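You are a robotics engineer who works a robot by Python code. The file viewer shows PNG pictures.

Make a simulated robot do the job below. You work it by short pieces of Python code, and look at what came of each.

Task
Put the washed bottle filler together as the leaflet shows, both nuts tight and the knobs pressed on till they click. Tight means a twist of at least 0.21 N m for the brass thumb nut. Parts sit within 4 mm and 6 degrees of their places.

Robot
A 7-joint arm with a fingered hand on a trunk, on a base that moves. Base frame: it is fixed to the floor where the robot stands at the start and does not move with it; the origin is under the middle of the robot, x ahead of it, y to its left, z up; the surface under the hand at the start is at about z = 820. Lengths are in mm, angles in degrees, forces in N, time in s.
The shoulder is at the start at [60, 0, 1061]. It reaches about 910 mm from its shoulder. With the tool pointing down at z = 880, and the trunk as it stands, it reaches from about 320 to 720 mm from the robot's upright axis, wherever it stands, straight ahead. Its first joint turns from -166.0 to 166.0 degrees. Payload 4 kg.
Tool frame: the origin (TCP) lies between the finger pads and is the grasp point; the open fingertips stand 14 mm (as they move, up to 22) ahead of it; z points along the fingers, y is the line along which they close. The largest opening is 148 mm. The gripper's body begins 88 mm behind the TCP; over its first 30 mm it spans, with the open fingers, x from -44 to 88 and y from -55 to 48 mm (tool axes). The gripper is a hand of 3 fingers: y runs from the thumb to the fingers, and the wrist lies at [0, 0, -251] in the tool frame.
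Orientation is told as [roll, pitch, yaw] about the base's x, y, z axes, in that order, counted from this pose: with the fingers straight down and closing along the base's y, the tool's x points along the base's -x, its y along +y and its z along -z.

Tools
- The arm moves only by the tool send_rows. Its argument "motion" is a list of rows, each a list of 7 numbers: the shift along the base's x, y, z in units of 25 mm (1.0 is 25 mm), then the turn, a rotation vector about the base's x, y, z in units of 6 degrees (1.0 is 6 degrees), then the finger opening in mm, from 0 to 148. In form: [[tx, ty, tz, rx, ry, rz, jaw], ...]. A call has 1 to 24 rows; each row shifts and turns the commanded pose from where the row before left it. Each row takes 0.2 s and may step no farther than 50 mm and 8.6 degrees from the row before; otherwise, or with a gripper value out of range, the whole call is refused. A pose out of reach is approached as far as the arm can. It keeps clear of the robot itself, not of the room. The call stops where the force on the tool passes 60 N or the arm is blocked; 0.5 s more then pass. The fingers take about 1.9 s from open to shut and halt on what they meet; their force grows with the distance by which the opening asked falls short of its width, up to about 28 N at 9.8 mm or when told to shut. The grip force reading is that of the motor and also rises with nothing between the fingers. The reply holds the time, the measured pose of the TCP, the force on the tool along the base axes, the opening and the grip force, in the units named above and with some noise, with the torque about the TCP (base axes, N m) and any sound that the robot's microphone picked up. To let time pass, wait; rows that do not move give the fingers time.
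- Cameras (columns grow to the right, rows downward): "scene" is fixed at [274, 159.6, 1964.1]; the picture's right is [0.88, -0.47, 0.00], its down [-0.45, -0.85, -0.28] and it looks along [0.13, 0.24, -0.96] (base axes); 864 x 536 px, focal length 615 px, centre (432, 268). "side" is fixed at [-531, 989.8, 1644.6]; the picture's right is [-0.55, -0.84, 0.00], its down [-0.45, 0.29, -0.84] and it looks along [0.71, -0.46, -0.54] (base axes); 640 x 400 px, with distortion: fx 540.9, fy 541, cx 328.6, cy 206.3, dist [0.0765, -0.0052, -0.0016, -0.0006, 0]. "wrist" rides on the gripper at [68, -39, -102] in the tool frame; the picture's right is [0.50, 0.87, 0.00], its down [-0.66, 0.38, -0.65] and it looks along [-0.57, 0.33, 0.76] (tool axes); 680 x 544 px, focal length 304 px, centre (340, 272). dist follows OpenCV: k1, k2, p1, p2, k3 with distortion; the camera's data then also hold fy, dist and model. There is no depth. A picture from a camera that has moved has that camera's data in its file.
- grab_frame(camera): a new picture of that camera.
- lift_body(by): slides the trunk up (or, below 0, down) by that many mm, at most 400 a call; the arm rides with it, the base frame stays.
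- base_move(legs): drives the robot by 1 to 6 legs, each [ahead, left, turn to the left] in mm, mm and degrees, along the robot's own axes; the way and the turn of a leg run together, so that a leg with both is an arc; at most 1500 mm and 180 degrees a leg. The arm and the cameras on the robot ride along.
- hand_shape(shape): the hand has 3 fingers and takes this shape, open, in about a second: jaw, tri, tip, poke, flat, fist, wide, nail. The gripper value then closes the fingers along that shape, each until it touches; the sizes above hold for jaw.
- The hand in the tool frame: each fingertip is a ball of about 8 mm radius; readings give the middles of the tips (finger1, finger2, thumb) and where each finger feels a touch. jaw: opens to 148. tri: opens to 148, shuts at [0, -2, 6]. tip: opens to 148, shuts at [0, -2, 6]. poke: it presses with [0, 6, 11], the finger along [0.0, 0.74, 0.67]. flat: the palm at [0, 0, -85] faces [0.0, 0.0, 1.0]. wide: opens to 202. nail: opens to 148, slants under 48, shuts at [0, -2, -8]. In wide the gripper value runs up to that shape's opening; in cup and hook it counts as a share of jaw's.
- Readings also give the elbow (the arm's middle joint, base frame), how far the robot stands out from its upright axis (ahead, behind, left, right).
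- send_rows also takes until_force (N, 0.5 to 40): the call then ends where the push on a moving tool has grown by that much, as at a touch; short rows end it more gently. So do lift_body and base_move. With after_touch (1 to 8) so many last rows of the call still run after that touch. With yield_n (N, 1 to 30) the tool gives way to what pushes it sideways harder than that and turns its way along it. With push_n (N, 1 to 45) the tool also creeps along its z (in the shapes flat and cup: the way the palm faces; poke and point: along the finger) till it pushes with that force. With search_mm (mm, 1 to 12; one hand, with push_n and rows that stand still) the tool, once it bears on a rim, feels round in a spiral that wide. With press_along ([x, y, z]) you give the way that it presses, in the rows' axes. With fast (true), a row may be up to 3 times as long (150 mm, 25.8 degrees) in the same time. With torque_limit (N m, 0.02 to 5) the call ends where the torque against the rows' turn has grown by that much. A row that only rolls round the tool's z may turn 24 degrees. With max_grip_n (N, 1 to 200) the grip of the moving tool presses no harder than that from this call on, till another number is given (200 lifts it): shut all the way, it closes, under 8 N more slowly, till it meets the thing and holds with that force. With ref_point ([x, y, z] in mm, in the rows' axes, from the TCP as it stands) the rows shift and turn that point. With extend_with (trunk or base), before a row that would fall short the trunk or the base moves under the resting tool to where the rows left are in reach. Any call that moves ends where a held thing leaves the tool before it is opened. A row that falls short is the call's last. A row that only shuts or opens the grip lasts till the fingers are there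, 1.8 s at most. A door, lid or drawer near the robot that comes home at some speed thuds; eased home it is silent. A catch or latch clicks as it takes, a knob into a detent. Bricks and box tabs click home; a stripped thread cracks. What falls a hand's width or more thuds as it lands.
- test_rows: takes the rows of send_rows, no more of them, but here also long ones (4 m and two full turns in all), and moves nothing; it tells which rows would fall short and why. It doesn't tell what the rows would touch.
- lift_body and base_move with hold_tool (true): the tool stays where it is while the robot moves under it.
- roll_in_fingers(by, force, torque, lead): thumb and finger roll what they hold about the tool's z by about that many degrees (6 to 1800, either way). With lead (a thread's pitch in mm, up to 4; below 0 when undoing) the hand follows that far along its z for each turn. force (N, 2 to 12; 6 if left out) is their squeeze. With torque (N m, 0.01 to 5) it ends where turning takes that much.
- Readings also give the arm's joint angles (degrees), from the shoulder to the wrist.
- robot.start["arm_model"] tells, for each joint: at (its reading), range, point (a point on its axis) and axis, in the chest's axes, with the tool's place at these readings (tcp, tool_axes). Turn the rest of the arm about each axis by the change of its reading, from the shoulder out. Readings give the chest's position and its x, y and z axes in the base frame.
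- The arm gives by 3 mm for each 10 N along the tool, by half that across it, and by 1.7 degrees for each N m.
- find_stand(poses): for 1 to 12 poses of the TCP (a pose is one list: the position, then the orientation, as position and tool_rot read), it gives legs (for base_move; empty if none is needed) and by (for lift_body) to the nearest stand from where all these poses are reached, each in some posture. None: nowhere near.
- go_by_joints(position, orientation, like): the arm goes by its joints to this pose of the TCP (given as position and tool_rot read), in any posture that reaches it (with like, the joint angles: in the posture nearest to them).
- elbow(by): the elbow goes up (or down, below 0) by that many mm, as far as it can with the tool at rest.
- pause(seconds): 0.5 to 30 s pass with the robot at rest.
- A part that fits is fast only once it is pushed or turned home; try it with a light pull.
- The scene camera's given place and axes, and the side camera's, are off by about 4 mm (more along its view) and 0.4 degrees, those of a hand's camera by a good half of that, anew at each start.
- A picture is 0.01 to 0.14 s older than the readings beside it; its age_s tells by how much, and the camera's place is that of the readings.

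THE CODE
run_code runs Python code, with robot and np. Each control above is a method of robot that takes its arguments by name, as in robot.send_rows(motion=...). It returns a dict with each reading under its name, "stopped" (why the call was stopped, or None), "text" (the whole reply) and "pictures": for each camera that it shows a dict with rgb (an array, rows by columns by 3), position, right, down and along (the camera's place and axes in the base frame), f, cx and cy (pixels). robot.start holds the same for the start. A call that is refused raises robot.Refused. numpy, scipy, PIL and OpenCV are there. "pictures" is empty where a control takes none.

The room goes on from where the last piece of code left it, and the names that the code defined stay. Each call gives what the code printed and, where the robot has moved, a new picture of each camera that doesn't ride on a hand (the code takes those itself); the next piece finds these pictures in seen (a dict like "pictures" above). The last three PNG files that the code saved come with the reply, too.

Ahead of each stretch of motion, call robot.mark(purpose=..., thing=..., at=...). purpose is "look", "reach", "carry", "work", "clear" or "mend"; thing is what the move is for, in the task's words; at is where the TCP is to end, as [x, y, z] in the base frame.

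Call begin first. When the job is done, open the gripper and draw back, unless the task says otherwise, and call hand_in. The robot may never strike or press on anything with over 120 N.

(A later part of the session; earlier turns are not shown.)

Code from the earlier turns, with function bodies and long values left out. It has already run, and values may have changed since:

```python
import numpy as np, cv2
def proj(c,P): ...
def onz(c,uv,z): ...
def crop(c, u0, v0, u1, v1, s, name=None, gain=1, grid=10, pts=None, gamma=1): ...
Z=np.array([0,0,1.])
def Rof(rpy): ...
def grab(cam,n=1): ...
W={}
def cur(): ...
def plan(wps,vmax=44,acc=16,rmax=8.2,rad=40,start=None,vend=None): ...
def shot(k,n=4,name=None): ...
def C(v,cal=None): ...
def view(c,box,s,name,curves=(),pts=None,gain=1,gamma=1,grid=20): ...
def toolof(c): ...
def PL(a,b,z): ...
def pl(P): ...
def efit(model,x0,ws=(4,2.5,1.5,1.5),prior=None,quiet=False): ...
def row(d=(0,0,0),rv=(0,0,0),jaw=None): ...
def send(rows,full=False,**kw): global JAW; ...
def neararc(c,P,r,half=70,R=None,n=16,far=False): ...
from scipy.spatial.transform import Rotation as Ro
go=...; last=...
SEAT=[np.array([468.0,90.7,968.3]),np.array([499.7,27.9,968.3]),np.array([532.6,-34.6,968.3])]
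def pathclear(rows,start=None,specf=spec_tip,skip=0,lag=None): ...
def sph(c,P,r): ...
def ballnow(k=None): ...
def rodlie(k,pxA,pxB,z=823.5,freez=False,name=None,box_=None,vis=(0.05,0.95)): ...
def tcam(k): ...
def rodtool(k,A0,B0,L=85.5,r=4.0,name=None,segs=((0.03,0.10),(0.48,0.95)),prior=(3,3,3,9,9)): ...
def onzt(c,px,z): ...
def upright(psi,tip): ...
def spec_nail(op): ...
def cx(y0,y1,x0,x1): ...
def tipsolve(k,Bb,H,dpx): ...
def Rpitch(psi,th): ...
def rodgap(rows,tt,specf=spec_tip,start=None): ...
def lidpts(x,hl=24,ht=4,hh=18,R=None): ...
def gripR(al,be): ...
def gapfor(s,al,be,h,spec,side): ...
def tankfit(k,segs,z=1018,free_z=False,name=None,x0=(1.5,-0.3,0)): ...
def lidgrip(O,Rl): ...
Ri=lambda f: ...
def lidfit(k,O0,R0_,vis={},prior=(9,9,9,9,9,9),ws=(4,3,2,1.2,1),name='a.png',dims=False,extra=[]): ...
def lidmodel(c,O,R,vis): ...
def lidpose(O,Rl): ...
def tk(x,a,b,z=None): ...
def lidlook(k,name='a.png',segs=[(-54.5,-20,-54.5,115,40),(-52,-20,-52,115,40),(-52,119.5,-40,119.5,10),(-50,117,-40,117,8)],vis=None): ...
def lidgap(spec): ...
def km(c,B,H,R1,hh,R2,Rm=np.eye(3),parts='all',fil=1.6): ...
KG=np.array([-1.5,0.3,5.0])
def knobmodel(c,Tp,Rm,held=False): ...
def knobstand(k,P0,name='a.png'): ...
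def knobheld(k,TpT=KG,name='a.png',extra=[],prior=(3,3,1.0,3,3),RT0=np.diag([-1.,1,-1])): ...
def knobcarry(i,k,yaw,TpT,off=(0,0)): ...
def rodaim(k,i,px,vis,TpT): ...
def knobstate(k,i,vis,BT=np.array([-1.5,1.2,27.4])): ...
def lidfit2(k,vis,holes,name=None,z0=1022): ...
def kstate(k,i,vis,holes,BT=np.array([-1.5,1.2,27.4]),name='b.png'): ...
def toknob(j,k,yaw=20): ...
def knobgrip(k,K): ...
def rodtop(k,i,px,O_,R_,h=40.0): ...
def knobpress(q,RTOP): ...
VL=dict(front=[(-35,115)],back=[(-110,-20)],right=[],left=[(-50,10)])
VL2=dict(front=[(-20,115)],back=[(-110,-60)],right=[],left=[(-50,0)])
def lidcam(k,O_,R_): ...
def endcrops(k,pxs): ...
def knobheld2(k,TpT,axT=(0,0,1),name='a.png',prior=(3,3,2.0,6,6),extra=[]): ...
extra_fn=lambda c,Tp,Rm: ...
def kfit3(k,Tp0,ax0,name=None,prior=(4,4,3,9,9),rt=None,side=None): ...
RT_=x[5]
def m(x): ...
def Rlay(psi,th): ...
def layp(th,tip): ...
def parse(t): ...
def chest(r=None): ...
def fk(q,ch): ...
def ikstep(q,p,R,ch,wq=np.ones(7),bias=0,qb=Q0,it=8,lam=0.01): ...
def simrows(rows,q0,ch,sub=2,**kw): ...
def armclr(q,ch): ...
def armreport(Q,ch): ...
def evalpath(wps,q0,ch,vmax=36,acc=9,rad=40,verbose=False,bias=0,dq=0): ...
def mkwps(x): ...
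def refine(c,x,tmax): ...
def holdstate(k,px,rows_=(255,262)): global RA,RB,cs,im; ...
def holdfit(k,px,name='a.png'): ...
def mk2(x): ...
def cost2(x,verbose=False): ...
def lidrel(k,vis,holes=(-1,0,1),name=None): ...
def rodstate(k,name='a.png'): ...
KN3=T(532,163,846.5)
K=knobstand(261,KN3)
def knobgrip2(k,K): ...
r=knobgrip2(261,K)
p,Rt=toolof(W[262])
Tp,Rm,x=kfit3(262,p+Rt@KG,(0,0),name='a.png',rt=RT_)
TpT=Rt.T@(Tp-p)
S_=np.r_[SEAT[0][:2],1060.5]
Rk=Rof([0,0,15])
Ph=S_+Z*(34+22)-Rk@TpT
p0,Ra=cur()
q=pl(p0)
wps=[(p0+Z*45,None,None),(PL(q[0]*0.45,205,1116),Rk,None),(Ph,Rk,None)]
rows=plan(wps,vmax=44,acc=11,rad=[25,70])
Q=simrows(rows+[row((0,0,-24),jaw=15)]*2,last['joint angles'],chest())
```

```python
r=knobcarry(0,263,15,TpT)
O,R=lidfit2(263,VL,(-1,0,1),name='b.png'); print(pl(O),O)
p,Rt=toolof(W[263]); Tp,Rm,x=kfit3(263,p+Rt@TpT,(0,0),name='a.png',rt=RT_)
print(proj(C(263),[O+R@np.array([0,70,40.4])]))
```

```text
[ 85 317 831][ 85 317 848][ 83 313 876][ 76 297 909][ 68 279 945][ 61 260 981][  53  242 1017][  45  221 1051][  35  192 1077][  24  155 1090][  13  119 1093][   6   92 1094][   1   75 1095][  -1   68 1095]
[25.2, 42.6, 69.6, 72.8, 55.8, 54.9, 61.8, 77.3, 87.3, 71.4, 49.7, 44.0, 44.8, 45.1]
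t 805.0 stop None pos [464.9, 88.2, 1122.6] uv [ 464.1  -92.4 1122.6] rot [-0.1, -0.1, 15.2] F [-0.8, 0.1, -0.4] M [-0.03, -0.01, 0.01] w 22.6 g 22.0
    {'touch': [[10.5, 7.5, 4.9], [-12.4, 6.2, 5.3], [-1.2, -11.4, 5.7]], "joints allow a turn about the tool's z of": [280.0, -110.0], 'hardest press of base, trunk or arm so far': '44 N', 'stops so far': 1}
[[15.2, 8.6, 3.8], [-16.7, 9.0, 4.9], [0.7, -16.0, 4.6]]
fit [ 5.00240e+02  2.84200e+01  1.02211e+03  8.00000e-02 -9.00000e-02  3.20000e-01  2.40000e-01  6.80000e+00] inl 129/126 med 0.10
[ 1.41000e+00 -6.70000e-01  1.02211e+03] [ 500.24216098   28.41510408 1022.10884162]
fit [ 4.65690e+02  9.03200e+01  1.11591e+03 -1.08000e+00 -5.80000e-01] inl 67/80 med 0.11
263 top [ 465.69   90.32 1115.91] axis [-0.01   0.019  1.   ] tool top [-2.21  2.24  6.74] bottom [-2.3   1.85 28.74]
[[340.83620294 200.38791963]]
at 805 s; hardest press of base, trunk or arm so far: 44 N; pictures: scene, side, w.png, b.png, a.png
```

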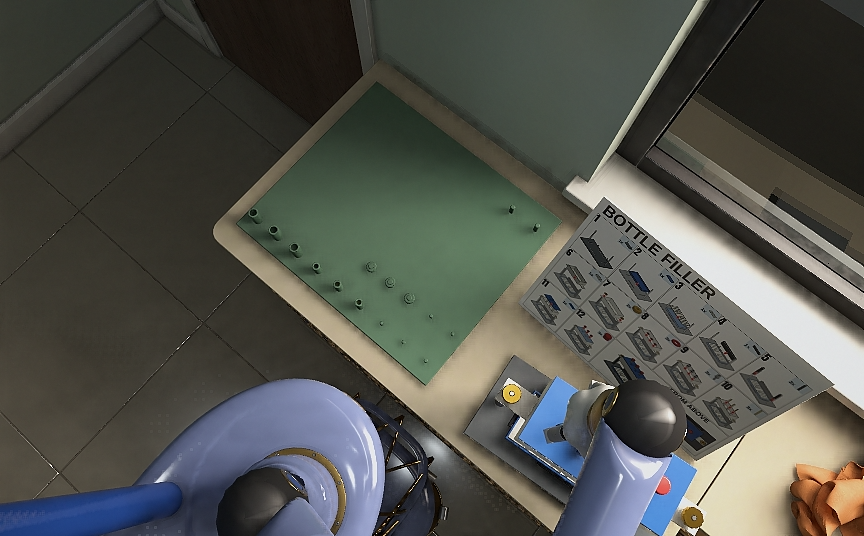

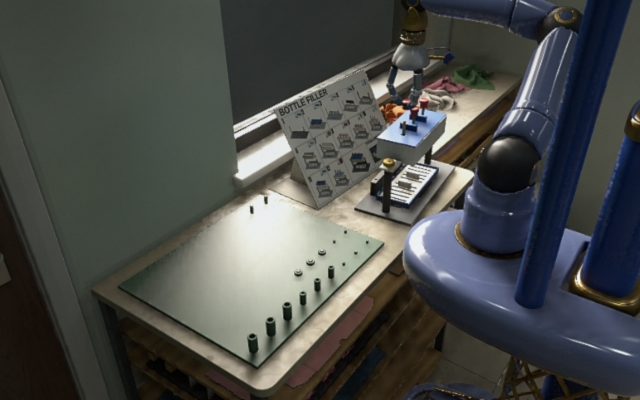

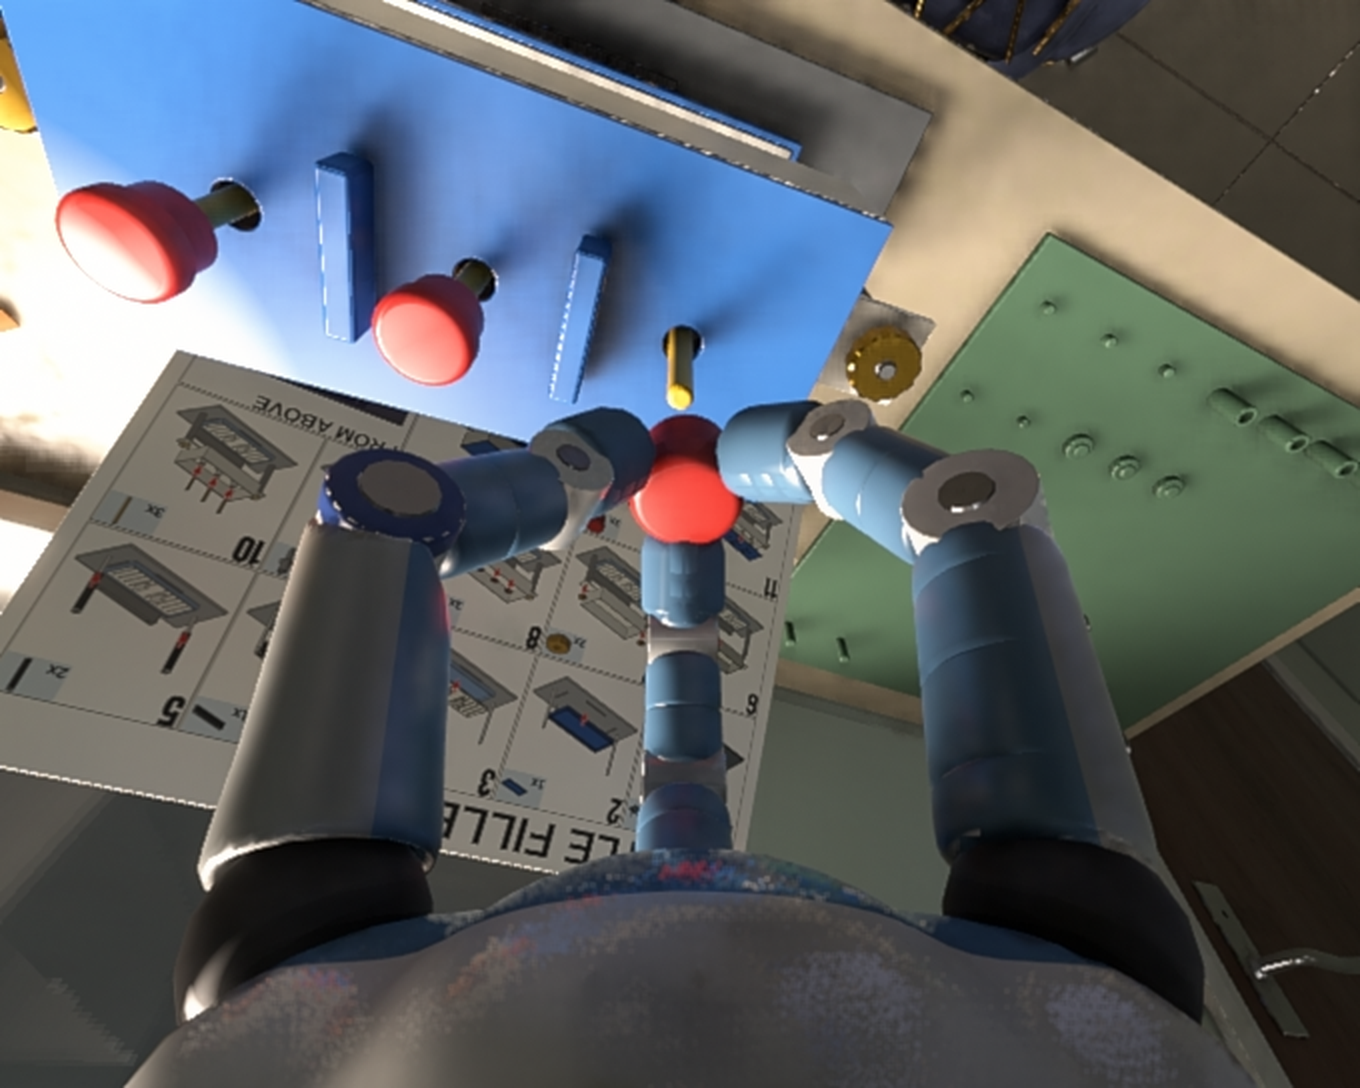

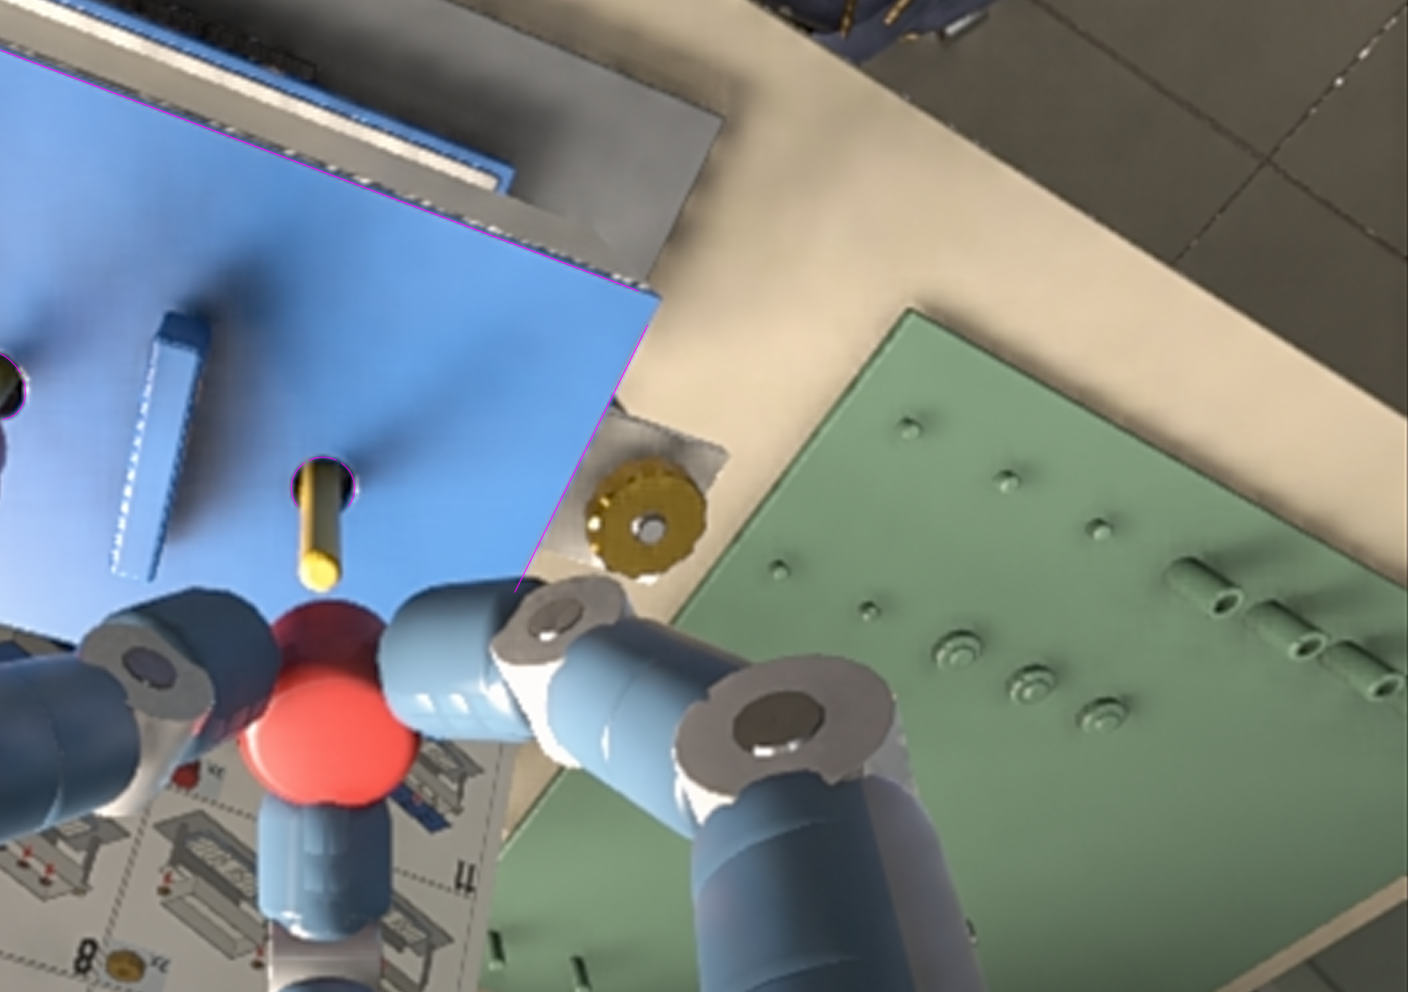

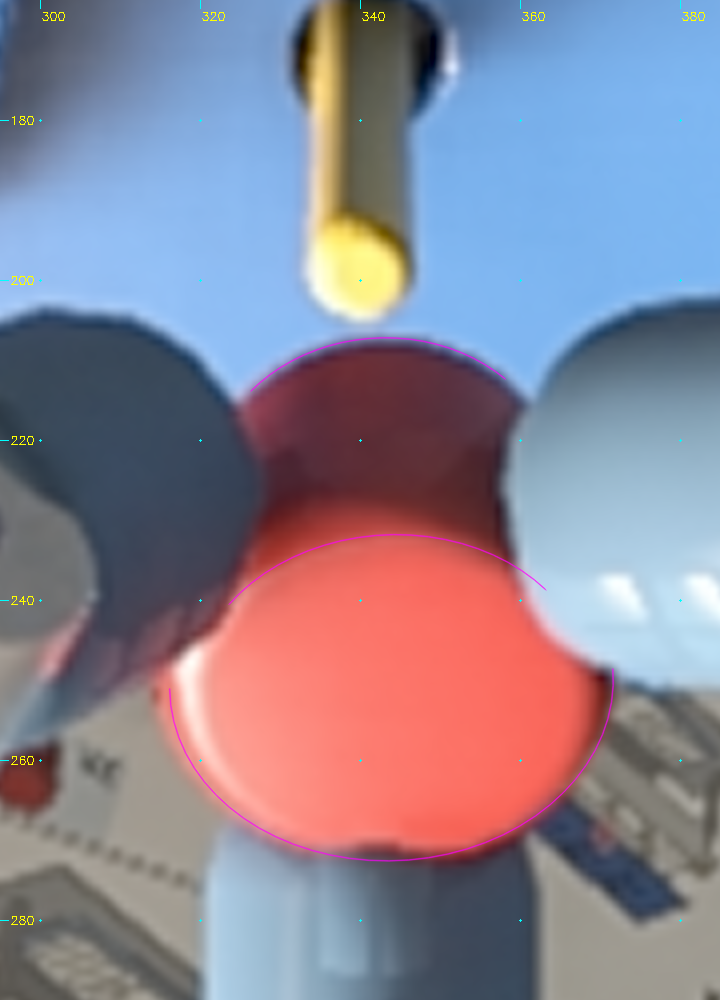

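```python
RTOP,Hh=rodtop(263,0,(339.7,198.5),O,R,h=40.4)
p,Rt=toolof(W[263])
for zt in (4.5,5.4,6.2):
    Tp,Rm,x=kfit3(263,p+Rt@np.array([-1.5,1.2,zt]),(0,0),rt=RT_,prior=(4,4,0.05,9,9))
    B=Tp-22*Rm[:,2]; print('  bottom rel hole',(R.T@(B-Hh)).round(2))
print(RTOP, pl(Hh))
```

```text
fit [468.09  90.07 467.98  89.65   3.99] inl 40/40 med 0.08
rod top rel. hole [-0.18786735 -0.44677637 40.4006657 ]
fit [ 4.6565e+02  9.0200e+01  1.1161e+03 -1.0000e+00 -5.2000e-01] inl 68/80 med 0.13
263 top [ 465.65   90.2  1116.1 ] axis [-0.009  0.017  1.   ] tool top [-2.15  2.14  6.55] bottom [-2.22  1.79 28.54]
  bottom rel hole [-2.24  0.37 71.97]
fit [ 4.65660e+02  9.02800e+01  1.11599e+03 -1.07000e+00 -5.90000e-01] inl 66/80 med 0.13
263 top [ 465.66   90.28 1115.99] axis [-0.01   0.019  1.   ] tool top [-2.17  2.22  6.66] bottom [-2.26  1.82 28.65]
  bottom rel hole [-2.18  0.4  71.86]
fit [ 4.65520e+02  9.00200e+01  1.11644e+03 -9.00000e-01 -5.40000e-01] inl 68/80 med 0.13
263 top [ 465.52   90.02 1116.44] axis [-0.01   0.016  1.   ] tool top [-1.98  2.    6.21] bottom [-2.07  1.67 28.21]
  bottom rel hole [-2.41  0.3  72.31]
[-0.18786735 -0.44677637 40.4006657 ] [1.02000e+00 6.93300e+01 1.02214e+03]
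at 805 s; hardest press of base, trunk or arm so far: 44 N; pictures: none, as the robot has not moved
```

```python
BT=np.array([-1.8,1.55,27.8])
p,Rt=toolof(W[263]); q=R.T@(p+Rt@BT-Hh); d=R@(RTOP+[0,0,3.2]-q); print(q,d)
p0,_=cur()
r=go([(p0+[d[0],d[1],d[2]*0.5],None,None),(p0+d,None,None)],vmax=12,acc=5,rad=6)
q=kstate(264,0,VL2,(-1,0,1),BT)
p,Rt=toolof(W[264]); Tp,Rm,x=kfit3(264,p+Rt@np.array([-1.8,1.7,5.9]),(0,0),name='a.png',rt=RT_)
```

```text
[-2.69172824  0.2339337  72.71478351] [  2.58213048   0.58287717 -29.10940394]
t 806.2 stop None pos [468.5, 89.6, 1092.4] uv [ 468.   -92.4 1092.4] rot [-0.2, -0.1, 15.2] F [-0.2, 0.4, -0.1] M [0.01, -0.04, -0.02] w 22.7 g 21.9
    {'touch': [[10.0, 7.4, 4.8], [-12.1, 6.8, 5.5], [-0.2, -10.9, 6.3]], "joints allow a turn about the tool's z of": [280.0, -110.0], 'hardest press of base, trunk or arm so far': '44 N', 'stops so far': 1}
fit [ 5.00330e+02  2.90300e+01  1.02181e+03  4.00000e-02 -3.00000e-02  3.70000e-01  2.20000e-01  6.83000e+00] inl 122/126 med 0.09
knob bottom rel. hole [ 1.20339869 -1.10214262 43.88166955]
fit [ 4.69850e+02  9.13800e+01  1.08706e+03 -1.05000e+00 -3.20000e-01] inl 67/80 med 0.14
264 top [ 469.85   91.38 1087.06] axis [-0.006  0.018  1.   ] tool top [-2.13  2.06  6.47] bottom [-2.12  1.71 28.47]
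at 806 s; hardest press of base, trunk or arm so far: 44 N; pictures: scene, side, b.png, a.png
```

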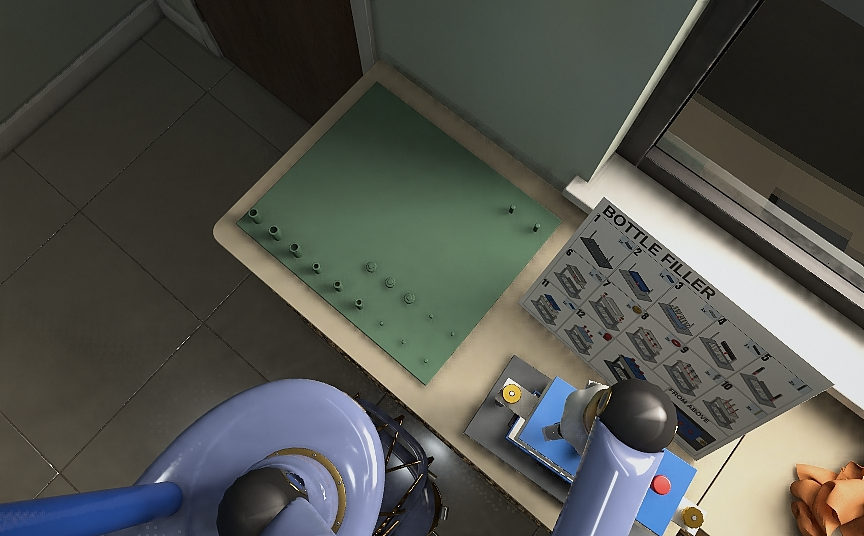

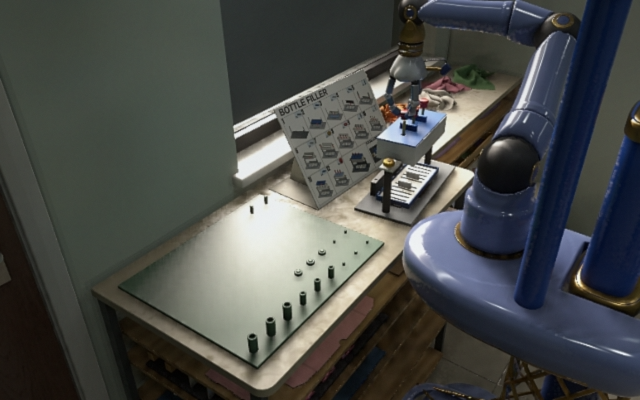

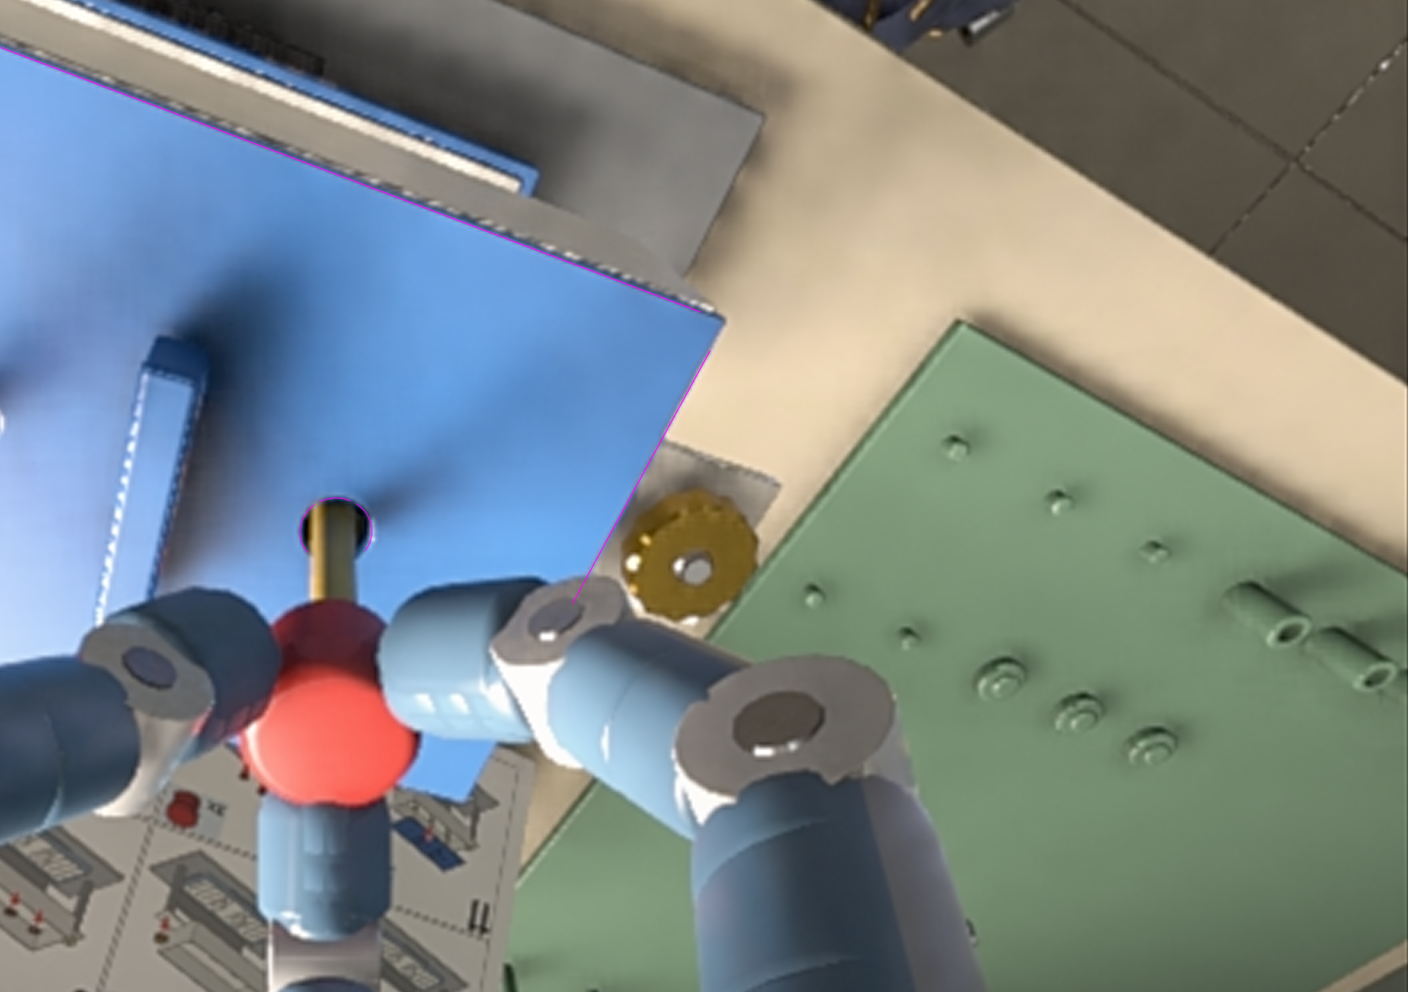

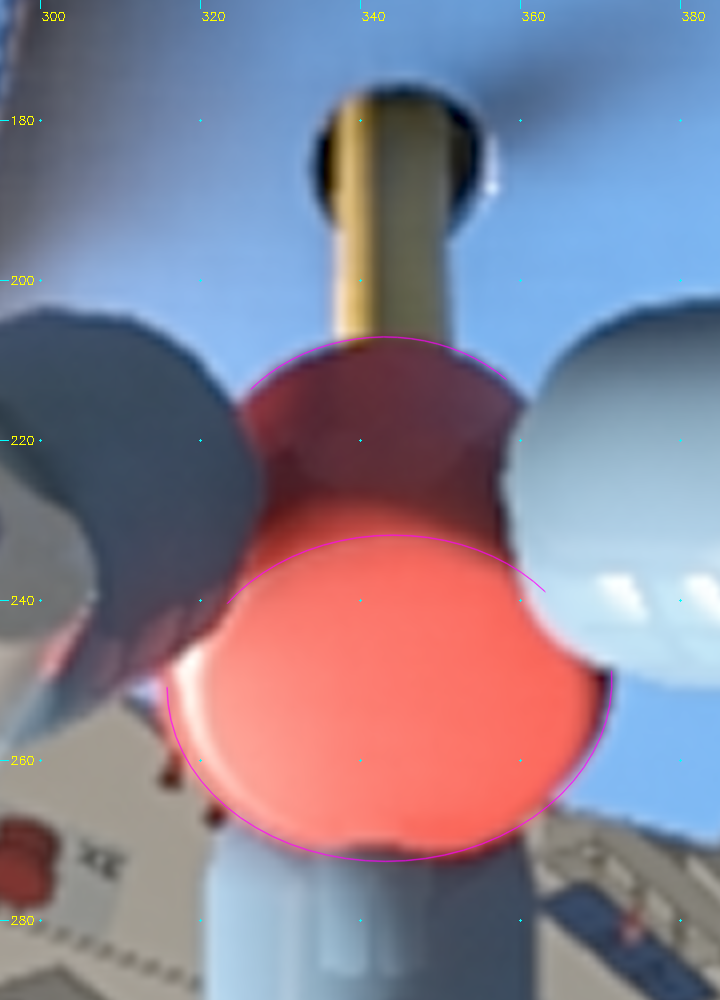

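```python
r=knobpress(q,RTOP); print(r['text'])
q=kstate(265,0,VL2,(-1,0,1),BT)
p,Rt=toolof(W[265]); Tp,Rm,x=kfit3(265,p+Rt@np.array([-1.8,1.7,5.0]),(0,0),name='a.png',rt=RT_)
```

```text
t 808.9 stop stopped in row 11: the force on the tool changed by as much as was asked; the commanded pose now lies on the row's line, as far along as the tool got pos [468.7, 89.0, 1076.2] uv [ 467.9  -93.1 1076.2] rot [-0.1, -0.1, 15.2] F [-1.1, 1.0, 3.1] M [0.03, 0.02, 0.01] w 22.9 g 23.2
    {'touch': [[11.1, 6.4, 4.6], [-11.1, 6.8, 4.5], [-1.6, -10.4, 5.7]], "joints allow a turn about the tool's z of": [280.0, -110.0], 'heard': 'snap', 'hardest press of base, trunk or arm so far': '44 N', 'stops so far': 1, 'stopped in row 11': "the force on the tool changed by as much as was asked; the commanded pose now lies on the row's line, as far along as the tool got"}
heard snap [[15.2, 8.6, 3.8], [-15.1, 8.4, 5.4], [0.7, -16.0, 4.6]]
t: 808.9
position: [468.7, 89.0, 1076.2]
tool_rot: [-0.1, -0.1, 15.2]
ft_force: [-1.1, 1.0, 3.1]
torque: [0.03, 0.02, 0.01]
grip_width: 22.9
grasp_force: 23.2
shape: tip
fingertips: [[15.2, 8.6, 3.8], [-15.1, 8.4, 5.4], [0.7, -16.0, 4.6]]
touch: [[11.1, 6.4, 4.6], [-11.1, 6.8, 4.5], [-1.6, -10.4, 5.7]]
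joint angles: [92.3, 60.5, 97.4, 104.7, -59.8, 89.0, -69.2]
elbow: [185.1, -75.1, 1313.6]
joints allow a turn about the tool's z of: [280.0, -110.0]
trunk travel left (down, up): [-579.0, 11.0]
robot x, y, heading: [-0.9, 166.4, 22.0]
stands out: [466.0, 334.0, 341.0, 367.0]
chest position: [-0.3, 166.1, 1143.3]
chest axes: [[0.9277, 0.3733, 0.0001], [-0.3733, 0.9277, -0.0001], [-0.0001, 0.0, 1.0]]
heard: snap
hardest press of base, trunk or arm so far: 44 N
stops so far: 1
stopped in row 11: the force on the tool changed by as much as was asked; the commanded pose now lies on the row's line, as far along as the tool got
fit [ 5.00290e+02  2.90500e+01  1.02188e+03 -1.10000e-01  1.00000e-01  3.20000e-01  3.20000e-01  6.89000e+00] inl 122/126 med 0.08
knob bottom rel. hole [-0.07319141  0.11699665 26.96604046]
fit [ 4.6812e+02  9.2170e+01  1.0699e+03 -6.7000e-01 -1.0300e+00] inl 71/80 med 0.16
265 top [ 468.12   92.17 1069.9 ] axis [-0.018  0.012  1.   ] tool top [-2.07  2.27  6.67] bottom [-2.35  1.98 28.67]
at 809 s; hardest press of base, trunk or arm so far: 44 N; pictures: scene, side, b.png, a.png
```

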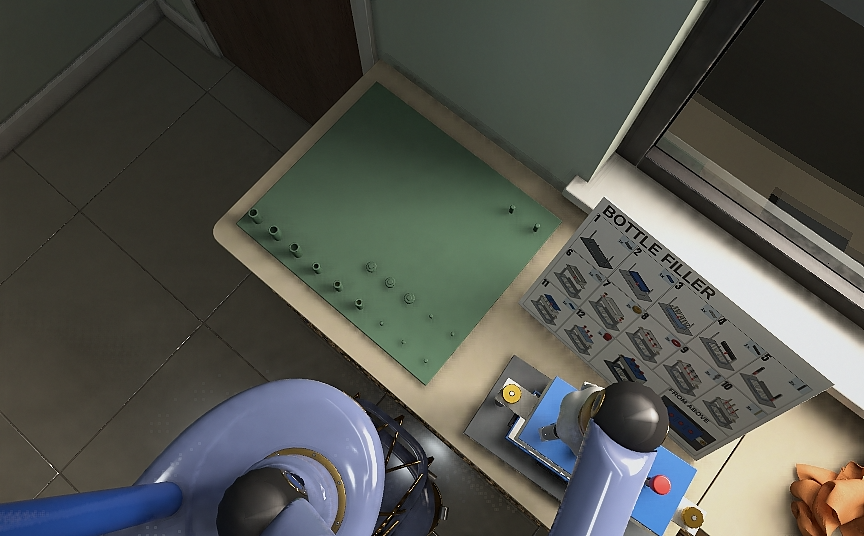

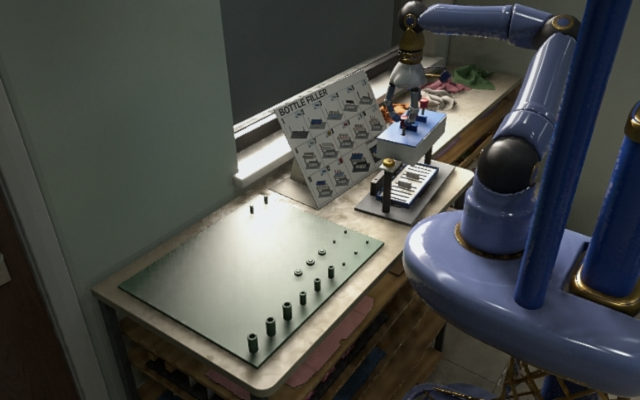

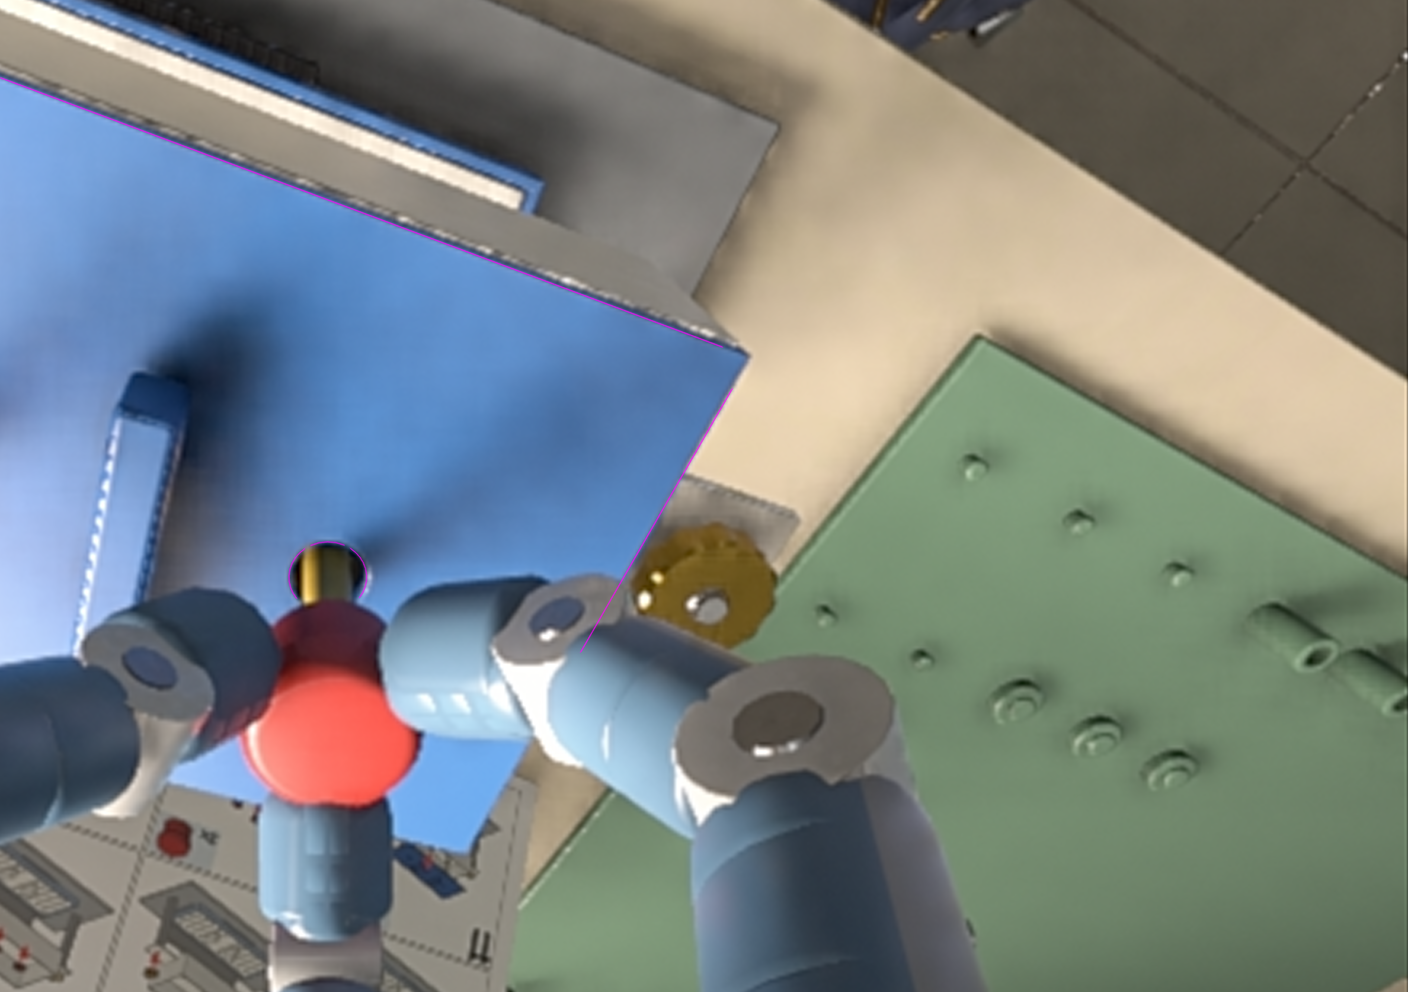

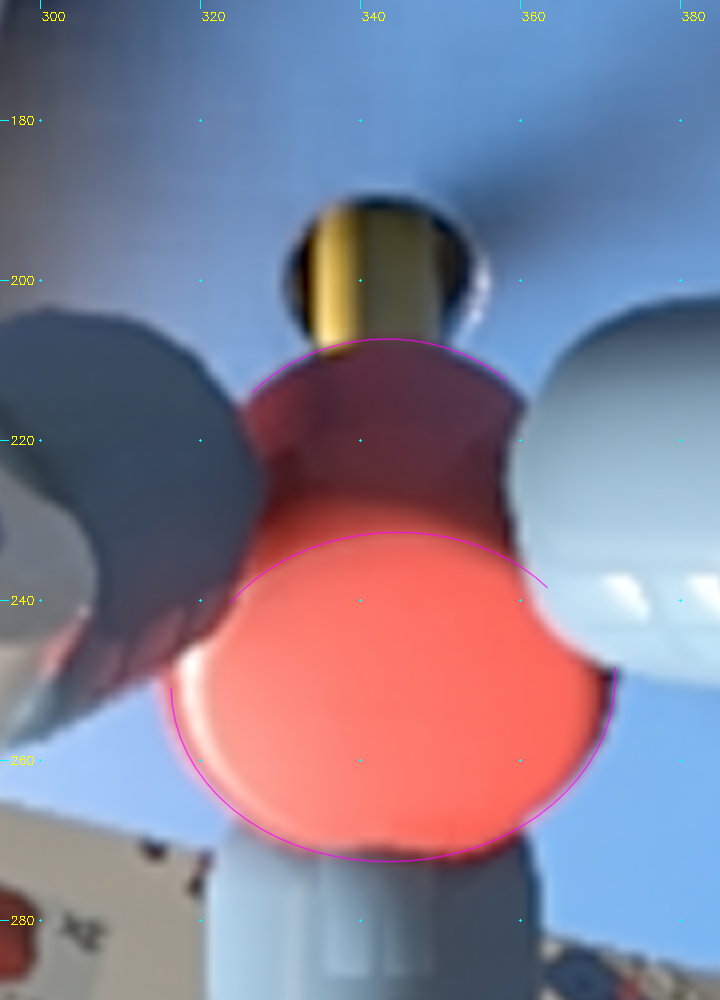

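```python
p0,_=cur()
robot.mark(purpose='clear',thing='knob',at=[float(x) for x in p0+Z*60])
rows=[row(jaw=36),row((0,0,2),jaw=38),row((0,0,7),jaw=40),row((0,0,14),jaw=44),row((0,0,18),jaw=50),row((0,0,13),jaw=56),row((0,0,6),jaw=60)]
Q=simrows(rows,last['joint angles'],chest()); armreport(Q[[0,-1]],chest())
r=send(rows); shot(266,name='w.png')
O,R=lidfit2(266,VL,(-1,0,1),name='b.png'); print(pl(O))
x,y=lidrel(266,VL,(-1,0,1),name='a.png')
```

```text
[ 92  60  97 105 -60  89 -69] tcp [ 468  -91 1076] E [ 146 -138 1313] knobs 92 tank 144
[ 92  57 102  98 -55  95 -72] tcp [ 468  -91 1136] E [ 148 -124 1335] knobs 152 tank 204
t 811.6 stop None pos [468.4, 88.9, 1134.5] uv [ 467.6  -93.  1134.5] rot [-0.1, -0.1, 15.2] F [-0.1, -0.3, -0.3] M [0.01, -0.01, -0.01] w 59.2 g 0.0
    {"joints allow a turn about the tool's z of": [280.0, -110.0], 'hardest press of base, trunk or arm so far': '44 N', 'stops so far': 1}
fit [ 5.01160e+02  2.76800e+01  1.02264e+03  1.80000e-01 -2.60000e-01  4.10000e-01  1.90000e-01  6.78000e+00] inl 121/126 med 0.11
[   1.89   -1.74 1022.64]
fit [ 5.01160e+02  2.76800e+01  1.02264e+03  1.80000e-01 -2.60000e-01  4.10000e-01  1.90000e-01  6.78000e+00] inl 121/126 med 0.11
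266 nut in lid frame [ -1.27 161.47  12.53   4.32] flange [-22.16 175.73] yaw 0.41
at 812 s; hardest press of base, trunk or arm so far: 44 N; pictures: scene, side, w.png, b.png, a.png
```

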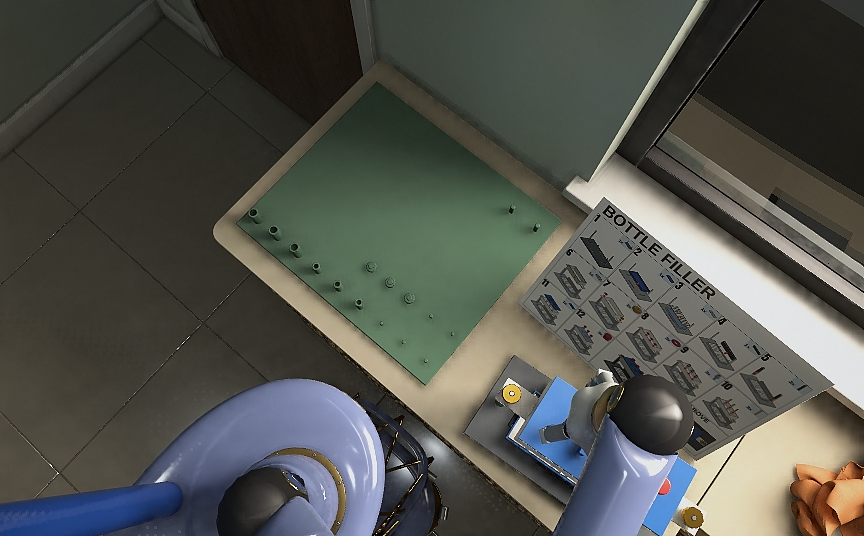

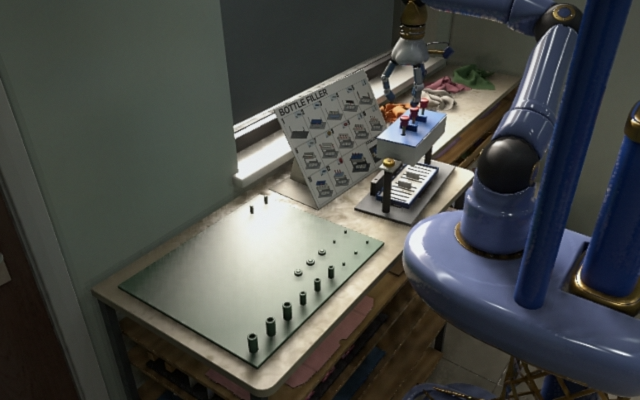

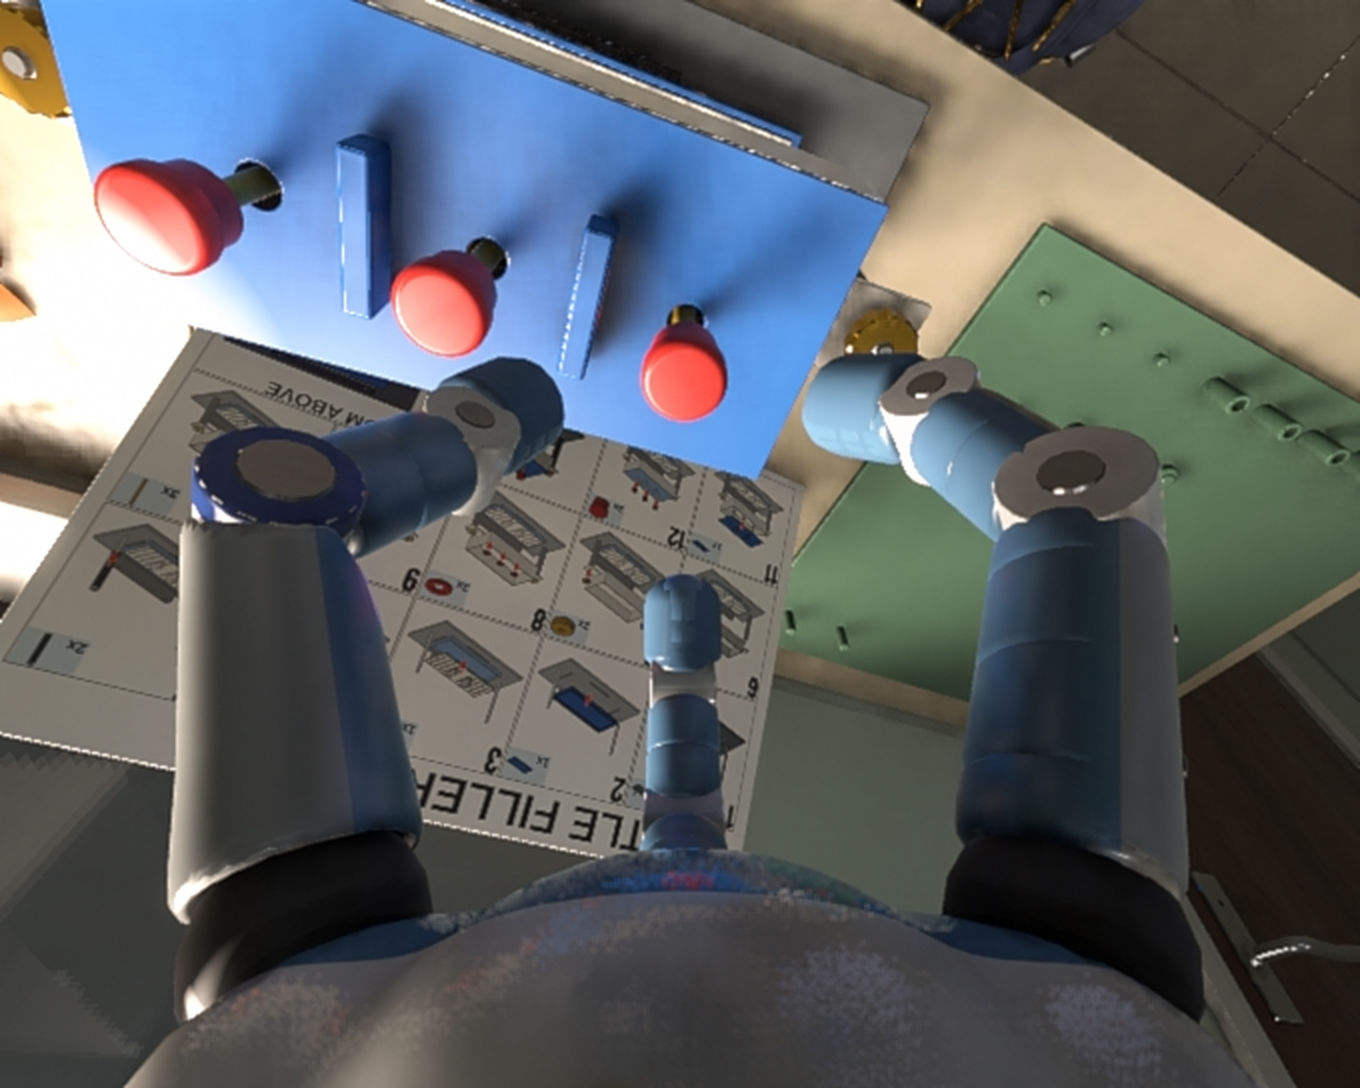

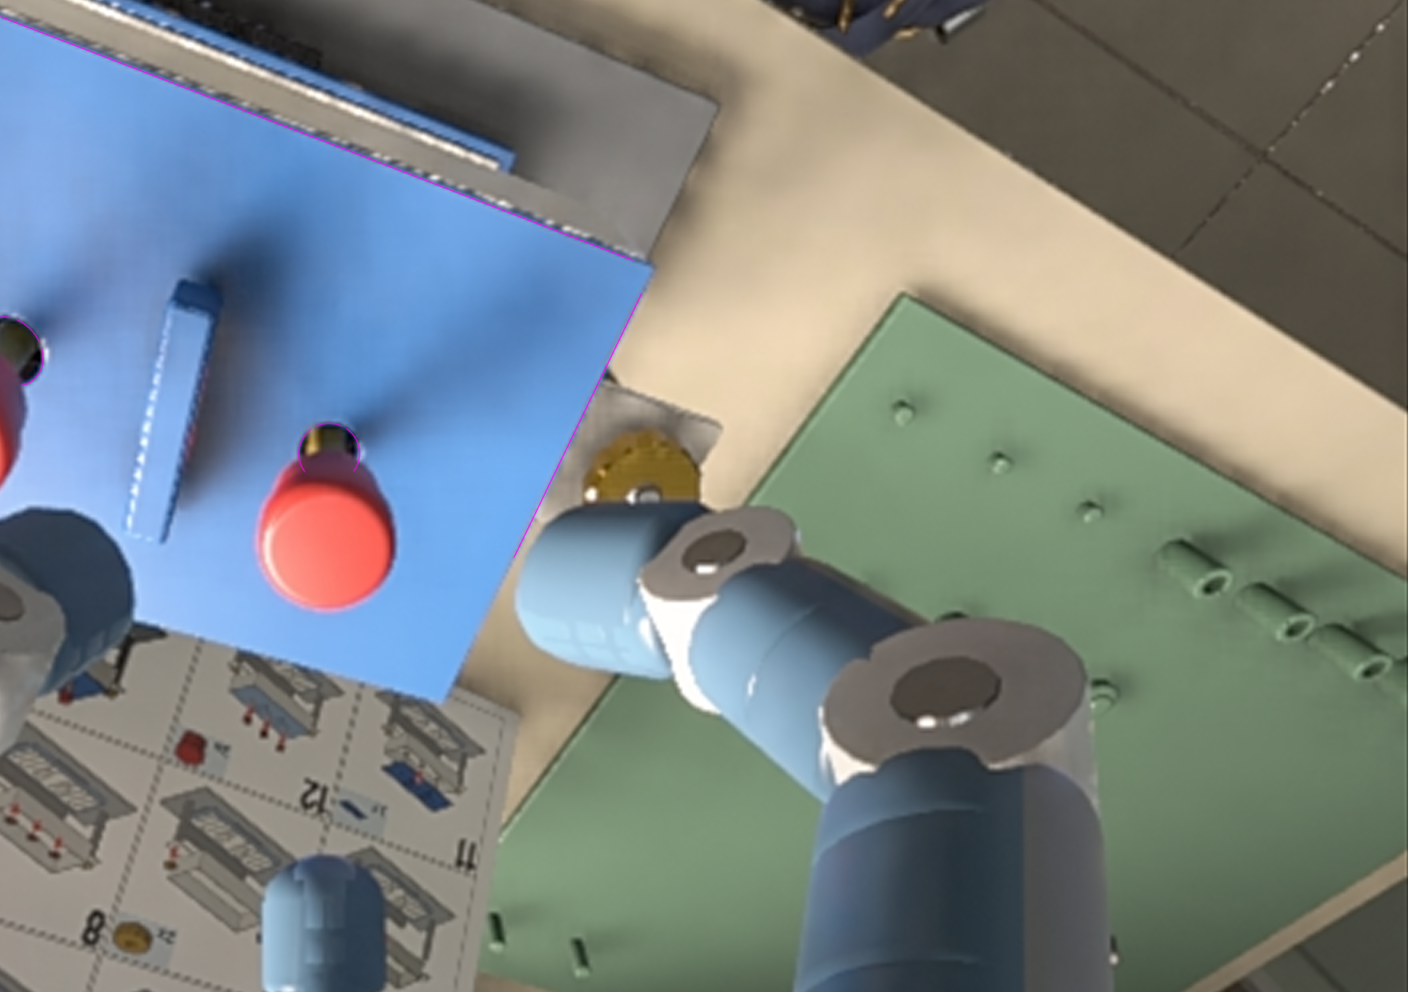

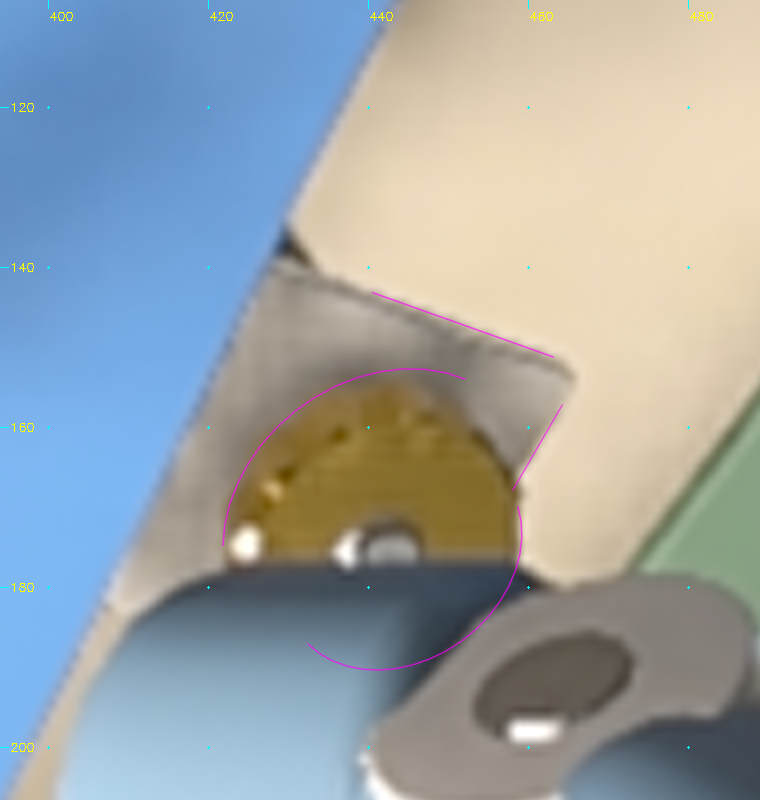

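```python
x,y=lidrel(264,VL2,(-1,0,1))
x,y=lidrel(263,VL,(-1,0,1))
O,R=lidfit2(266,VL,(-1,0))
c=C(266); curves=[]
for i in range(3):
    Hh=O+R@np.array([0,70*(1-i),0])
    def m(x):
        Rm=Ro.from_rotvec(np.radians([x[3],x[4],0])).as_matrix(); Tp=np.array(x[:3]); ax=Rm[:,2]; B=Tp-22*ax
        return [neararc(c,B+ax*0.4,10.95,45,Rm,22),neararc(c,Tp-ax*0.8,12.5,85,Rm,36,far=True)]
    x=efit(m,[*(Hh+R@np.array([0,0,48.5])),0,0],ws=(5,3,2,1.2,1),prior=[4,4,2,1,1])
    print(i,'knob top rel hole',(R.T@(np.array(x[:3])-Hh)).round(2),'tilt',x[3:].round(2)); curves+=[q[1][0] for q in m(x)]
view(c,(30,50,400,230),3.8,'a.png',curves,grid=0,gamma=0.8)
cs=grab('side',6); crop(cs,340,80,480,235,8).save('b.png') if hasattr(crop(cs,340,80,480,235,8),'save') else None
```

```text
fit [ 5.00330e+02  2.90300e+01  1.02181e+03  4.00000e-02 -3.00000e-02  3.70000e-01  2.20000e-01  6.83000e+00] inl 122/126 med 0.09
264 nut in lid frame [ -1.5  158.74  14.68  -0.57] flange [-22.07 175.85] yaw 0.37
fit [ 5.00240e+02  2.84200e+01  1.02211e+03  8.00000e-02 -9.00000e-02  3.20000e-01  2.40000e-01  6.80000e+00] inl 129/126 med 0.10
263 nut in lid frame [ -1.36 158.88  14.61  -0.41] flange [-22.12 175.66] yaw 0.32
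fit [ 5.01010e+02  2.77400e+01  1.02291e+03  2.60000e-01 -3.30000e-01  4.10000e-01  9.00000e-02  6.75000e+00] inl 101/101 med 0.09
fit [ 4.69890e+02  9.09600e+01  1.06734e+03 -8.30000e-01 -7.80000e-01] inl 51/58 med 0.14
0 knob top rel hole [ 1.8   0.5  44.31] tilt [-0.83 -0.78]
fit [ 4.95980e+02  2.73600e+01  1.07792e+03 -8.00000e-02 -1.10900e+01] inl 46/58 med 0.21
1 knob top rel hole [-4.24  2.05 55.04] tilt [ -0.08 -11.09]
fit [ 5.34790e+02 -3.61200e+01  1.07005e+03 -2.00000e-01 -6.10000e-01] inl 60/58 med 0.09
2 knob top rel hole [ 0.93 -2.18 47.23] tilt [-0.2  -0.61]
at 812 s; hardest press of base, trunk or arm so far: 44 N; pictures: a.png
```

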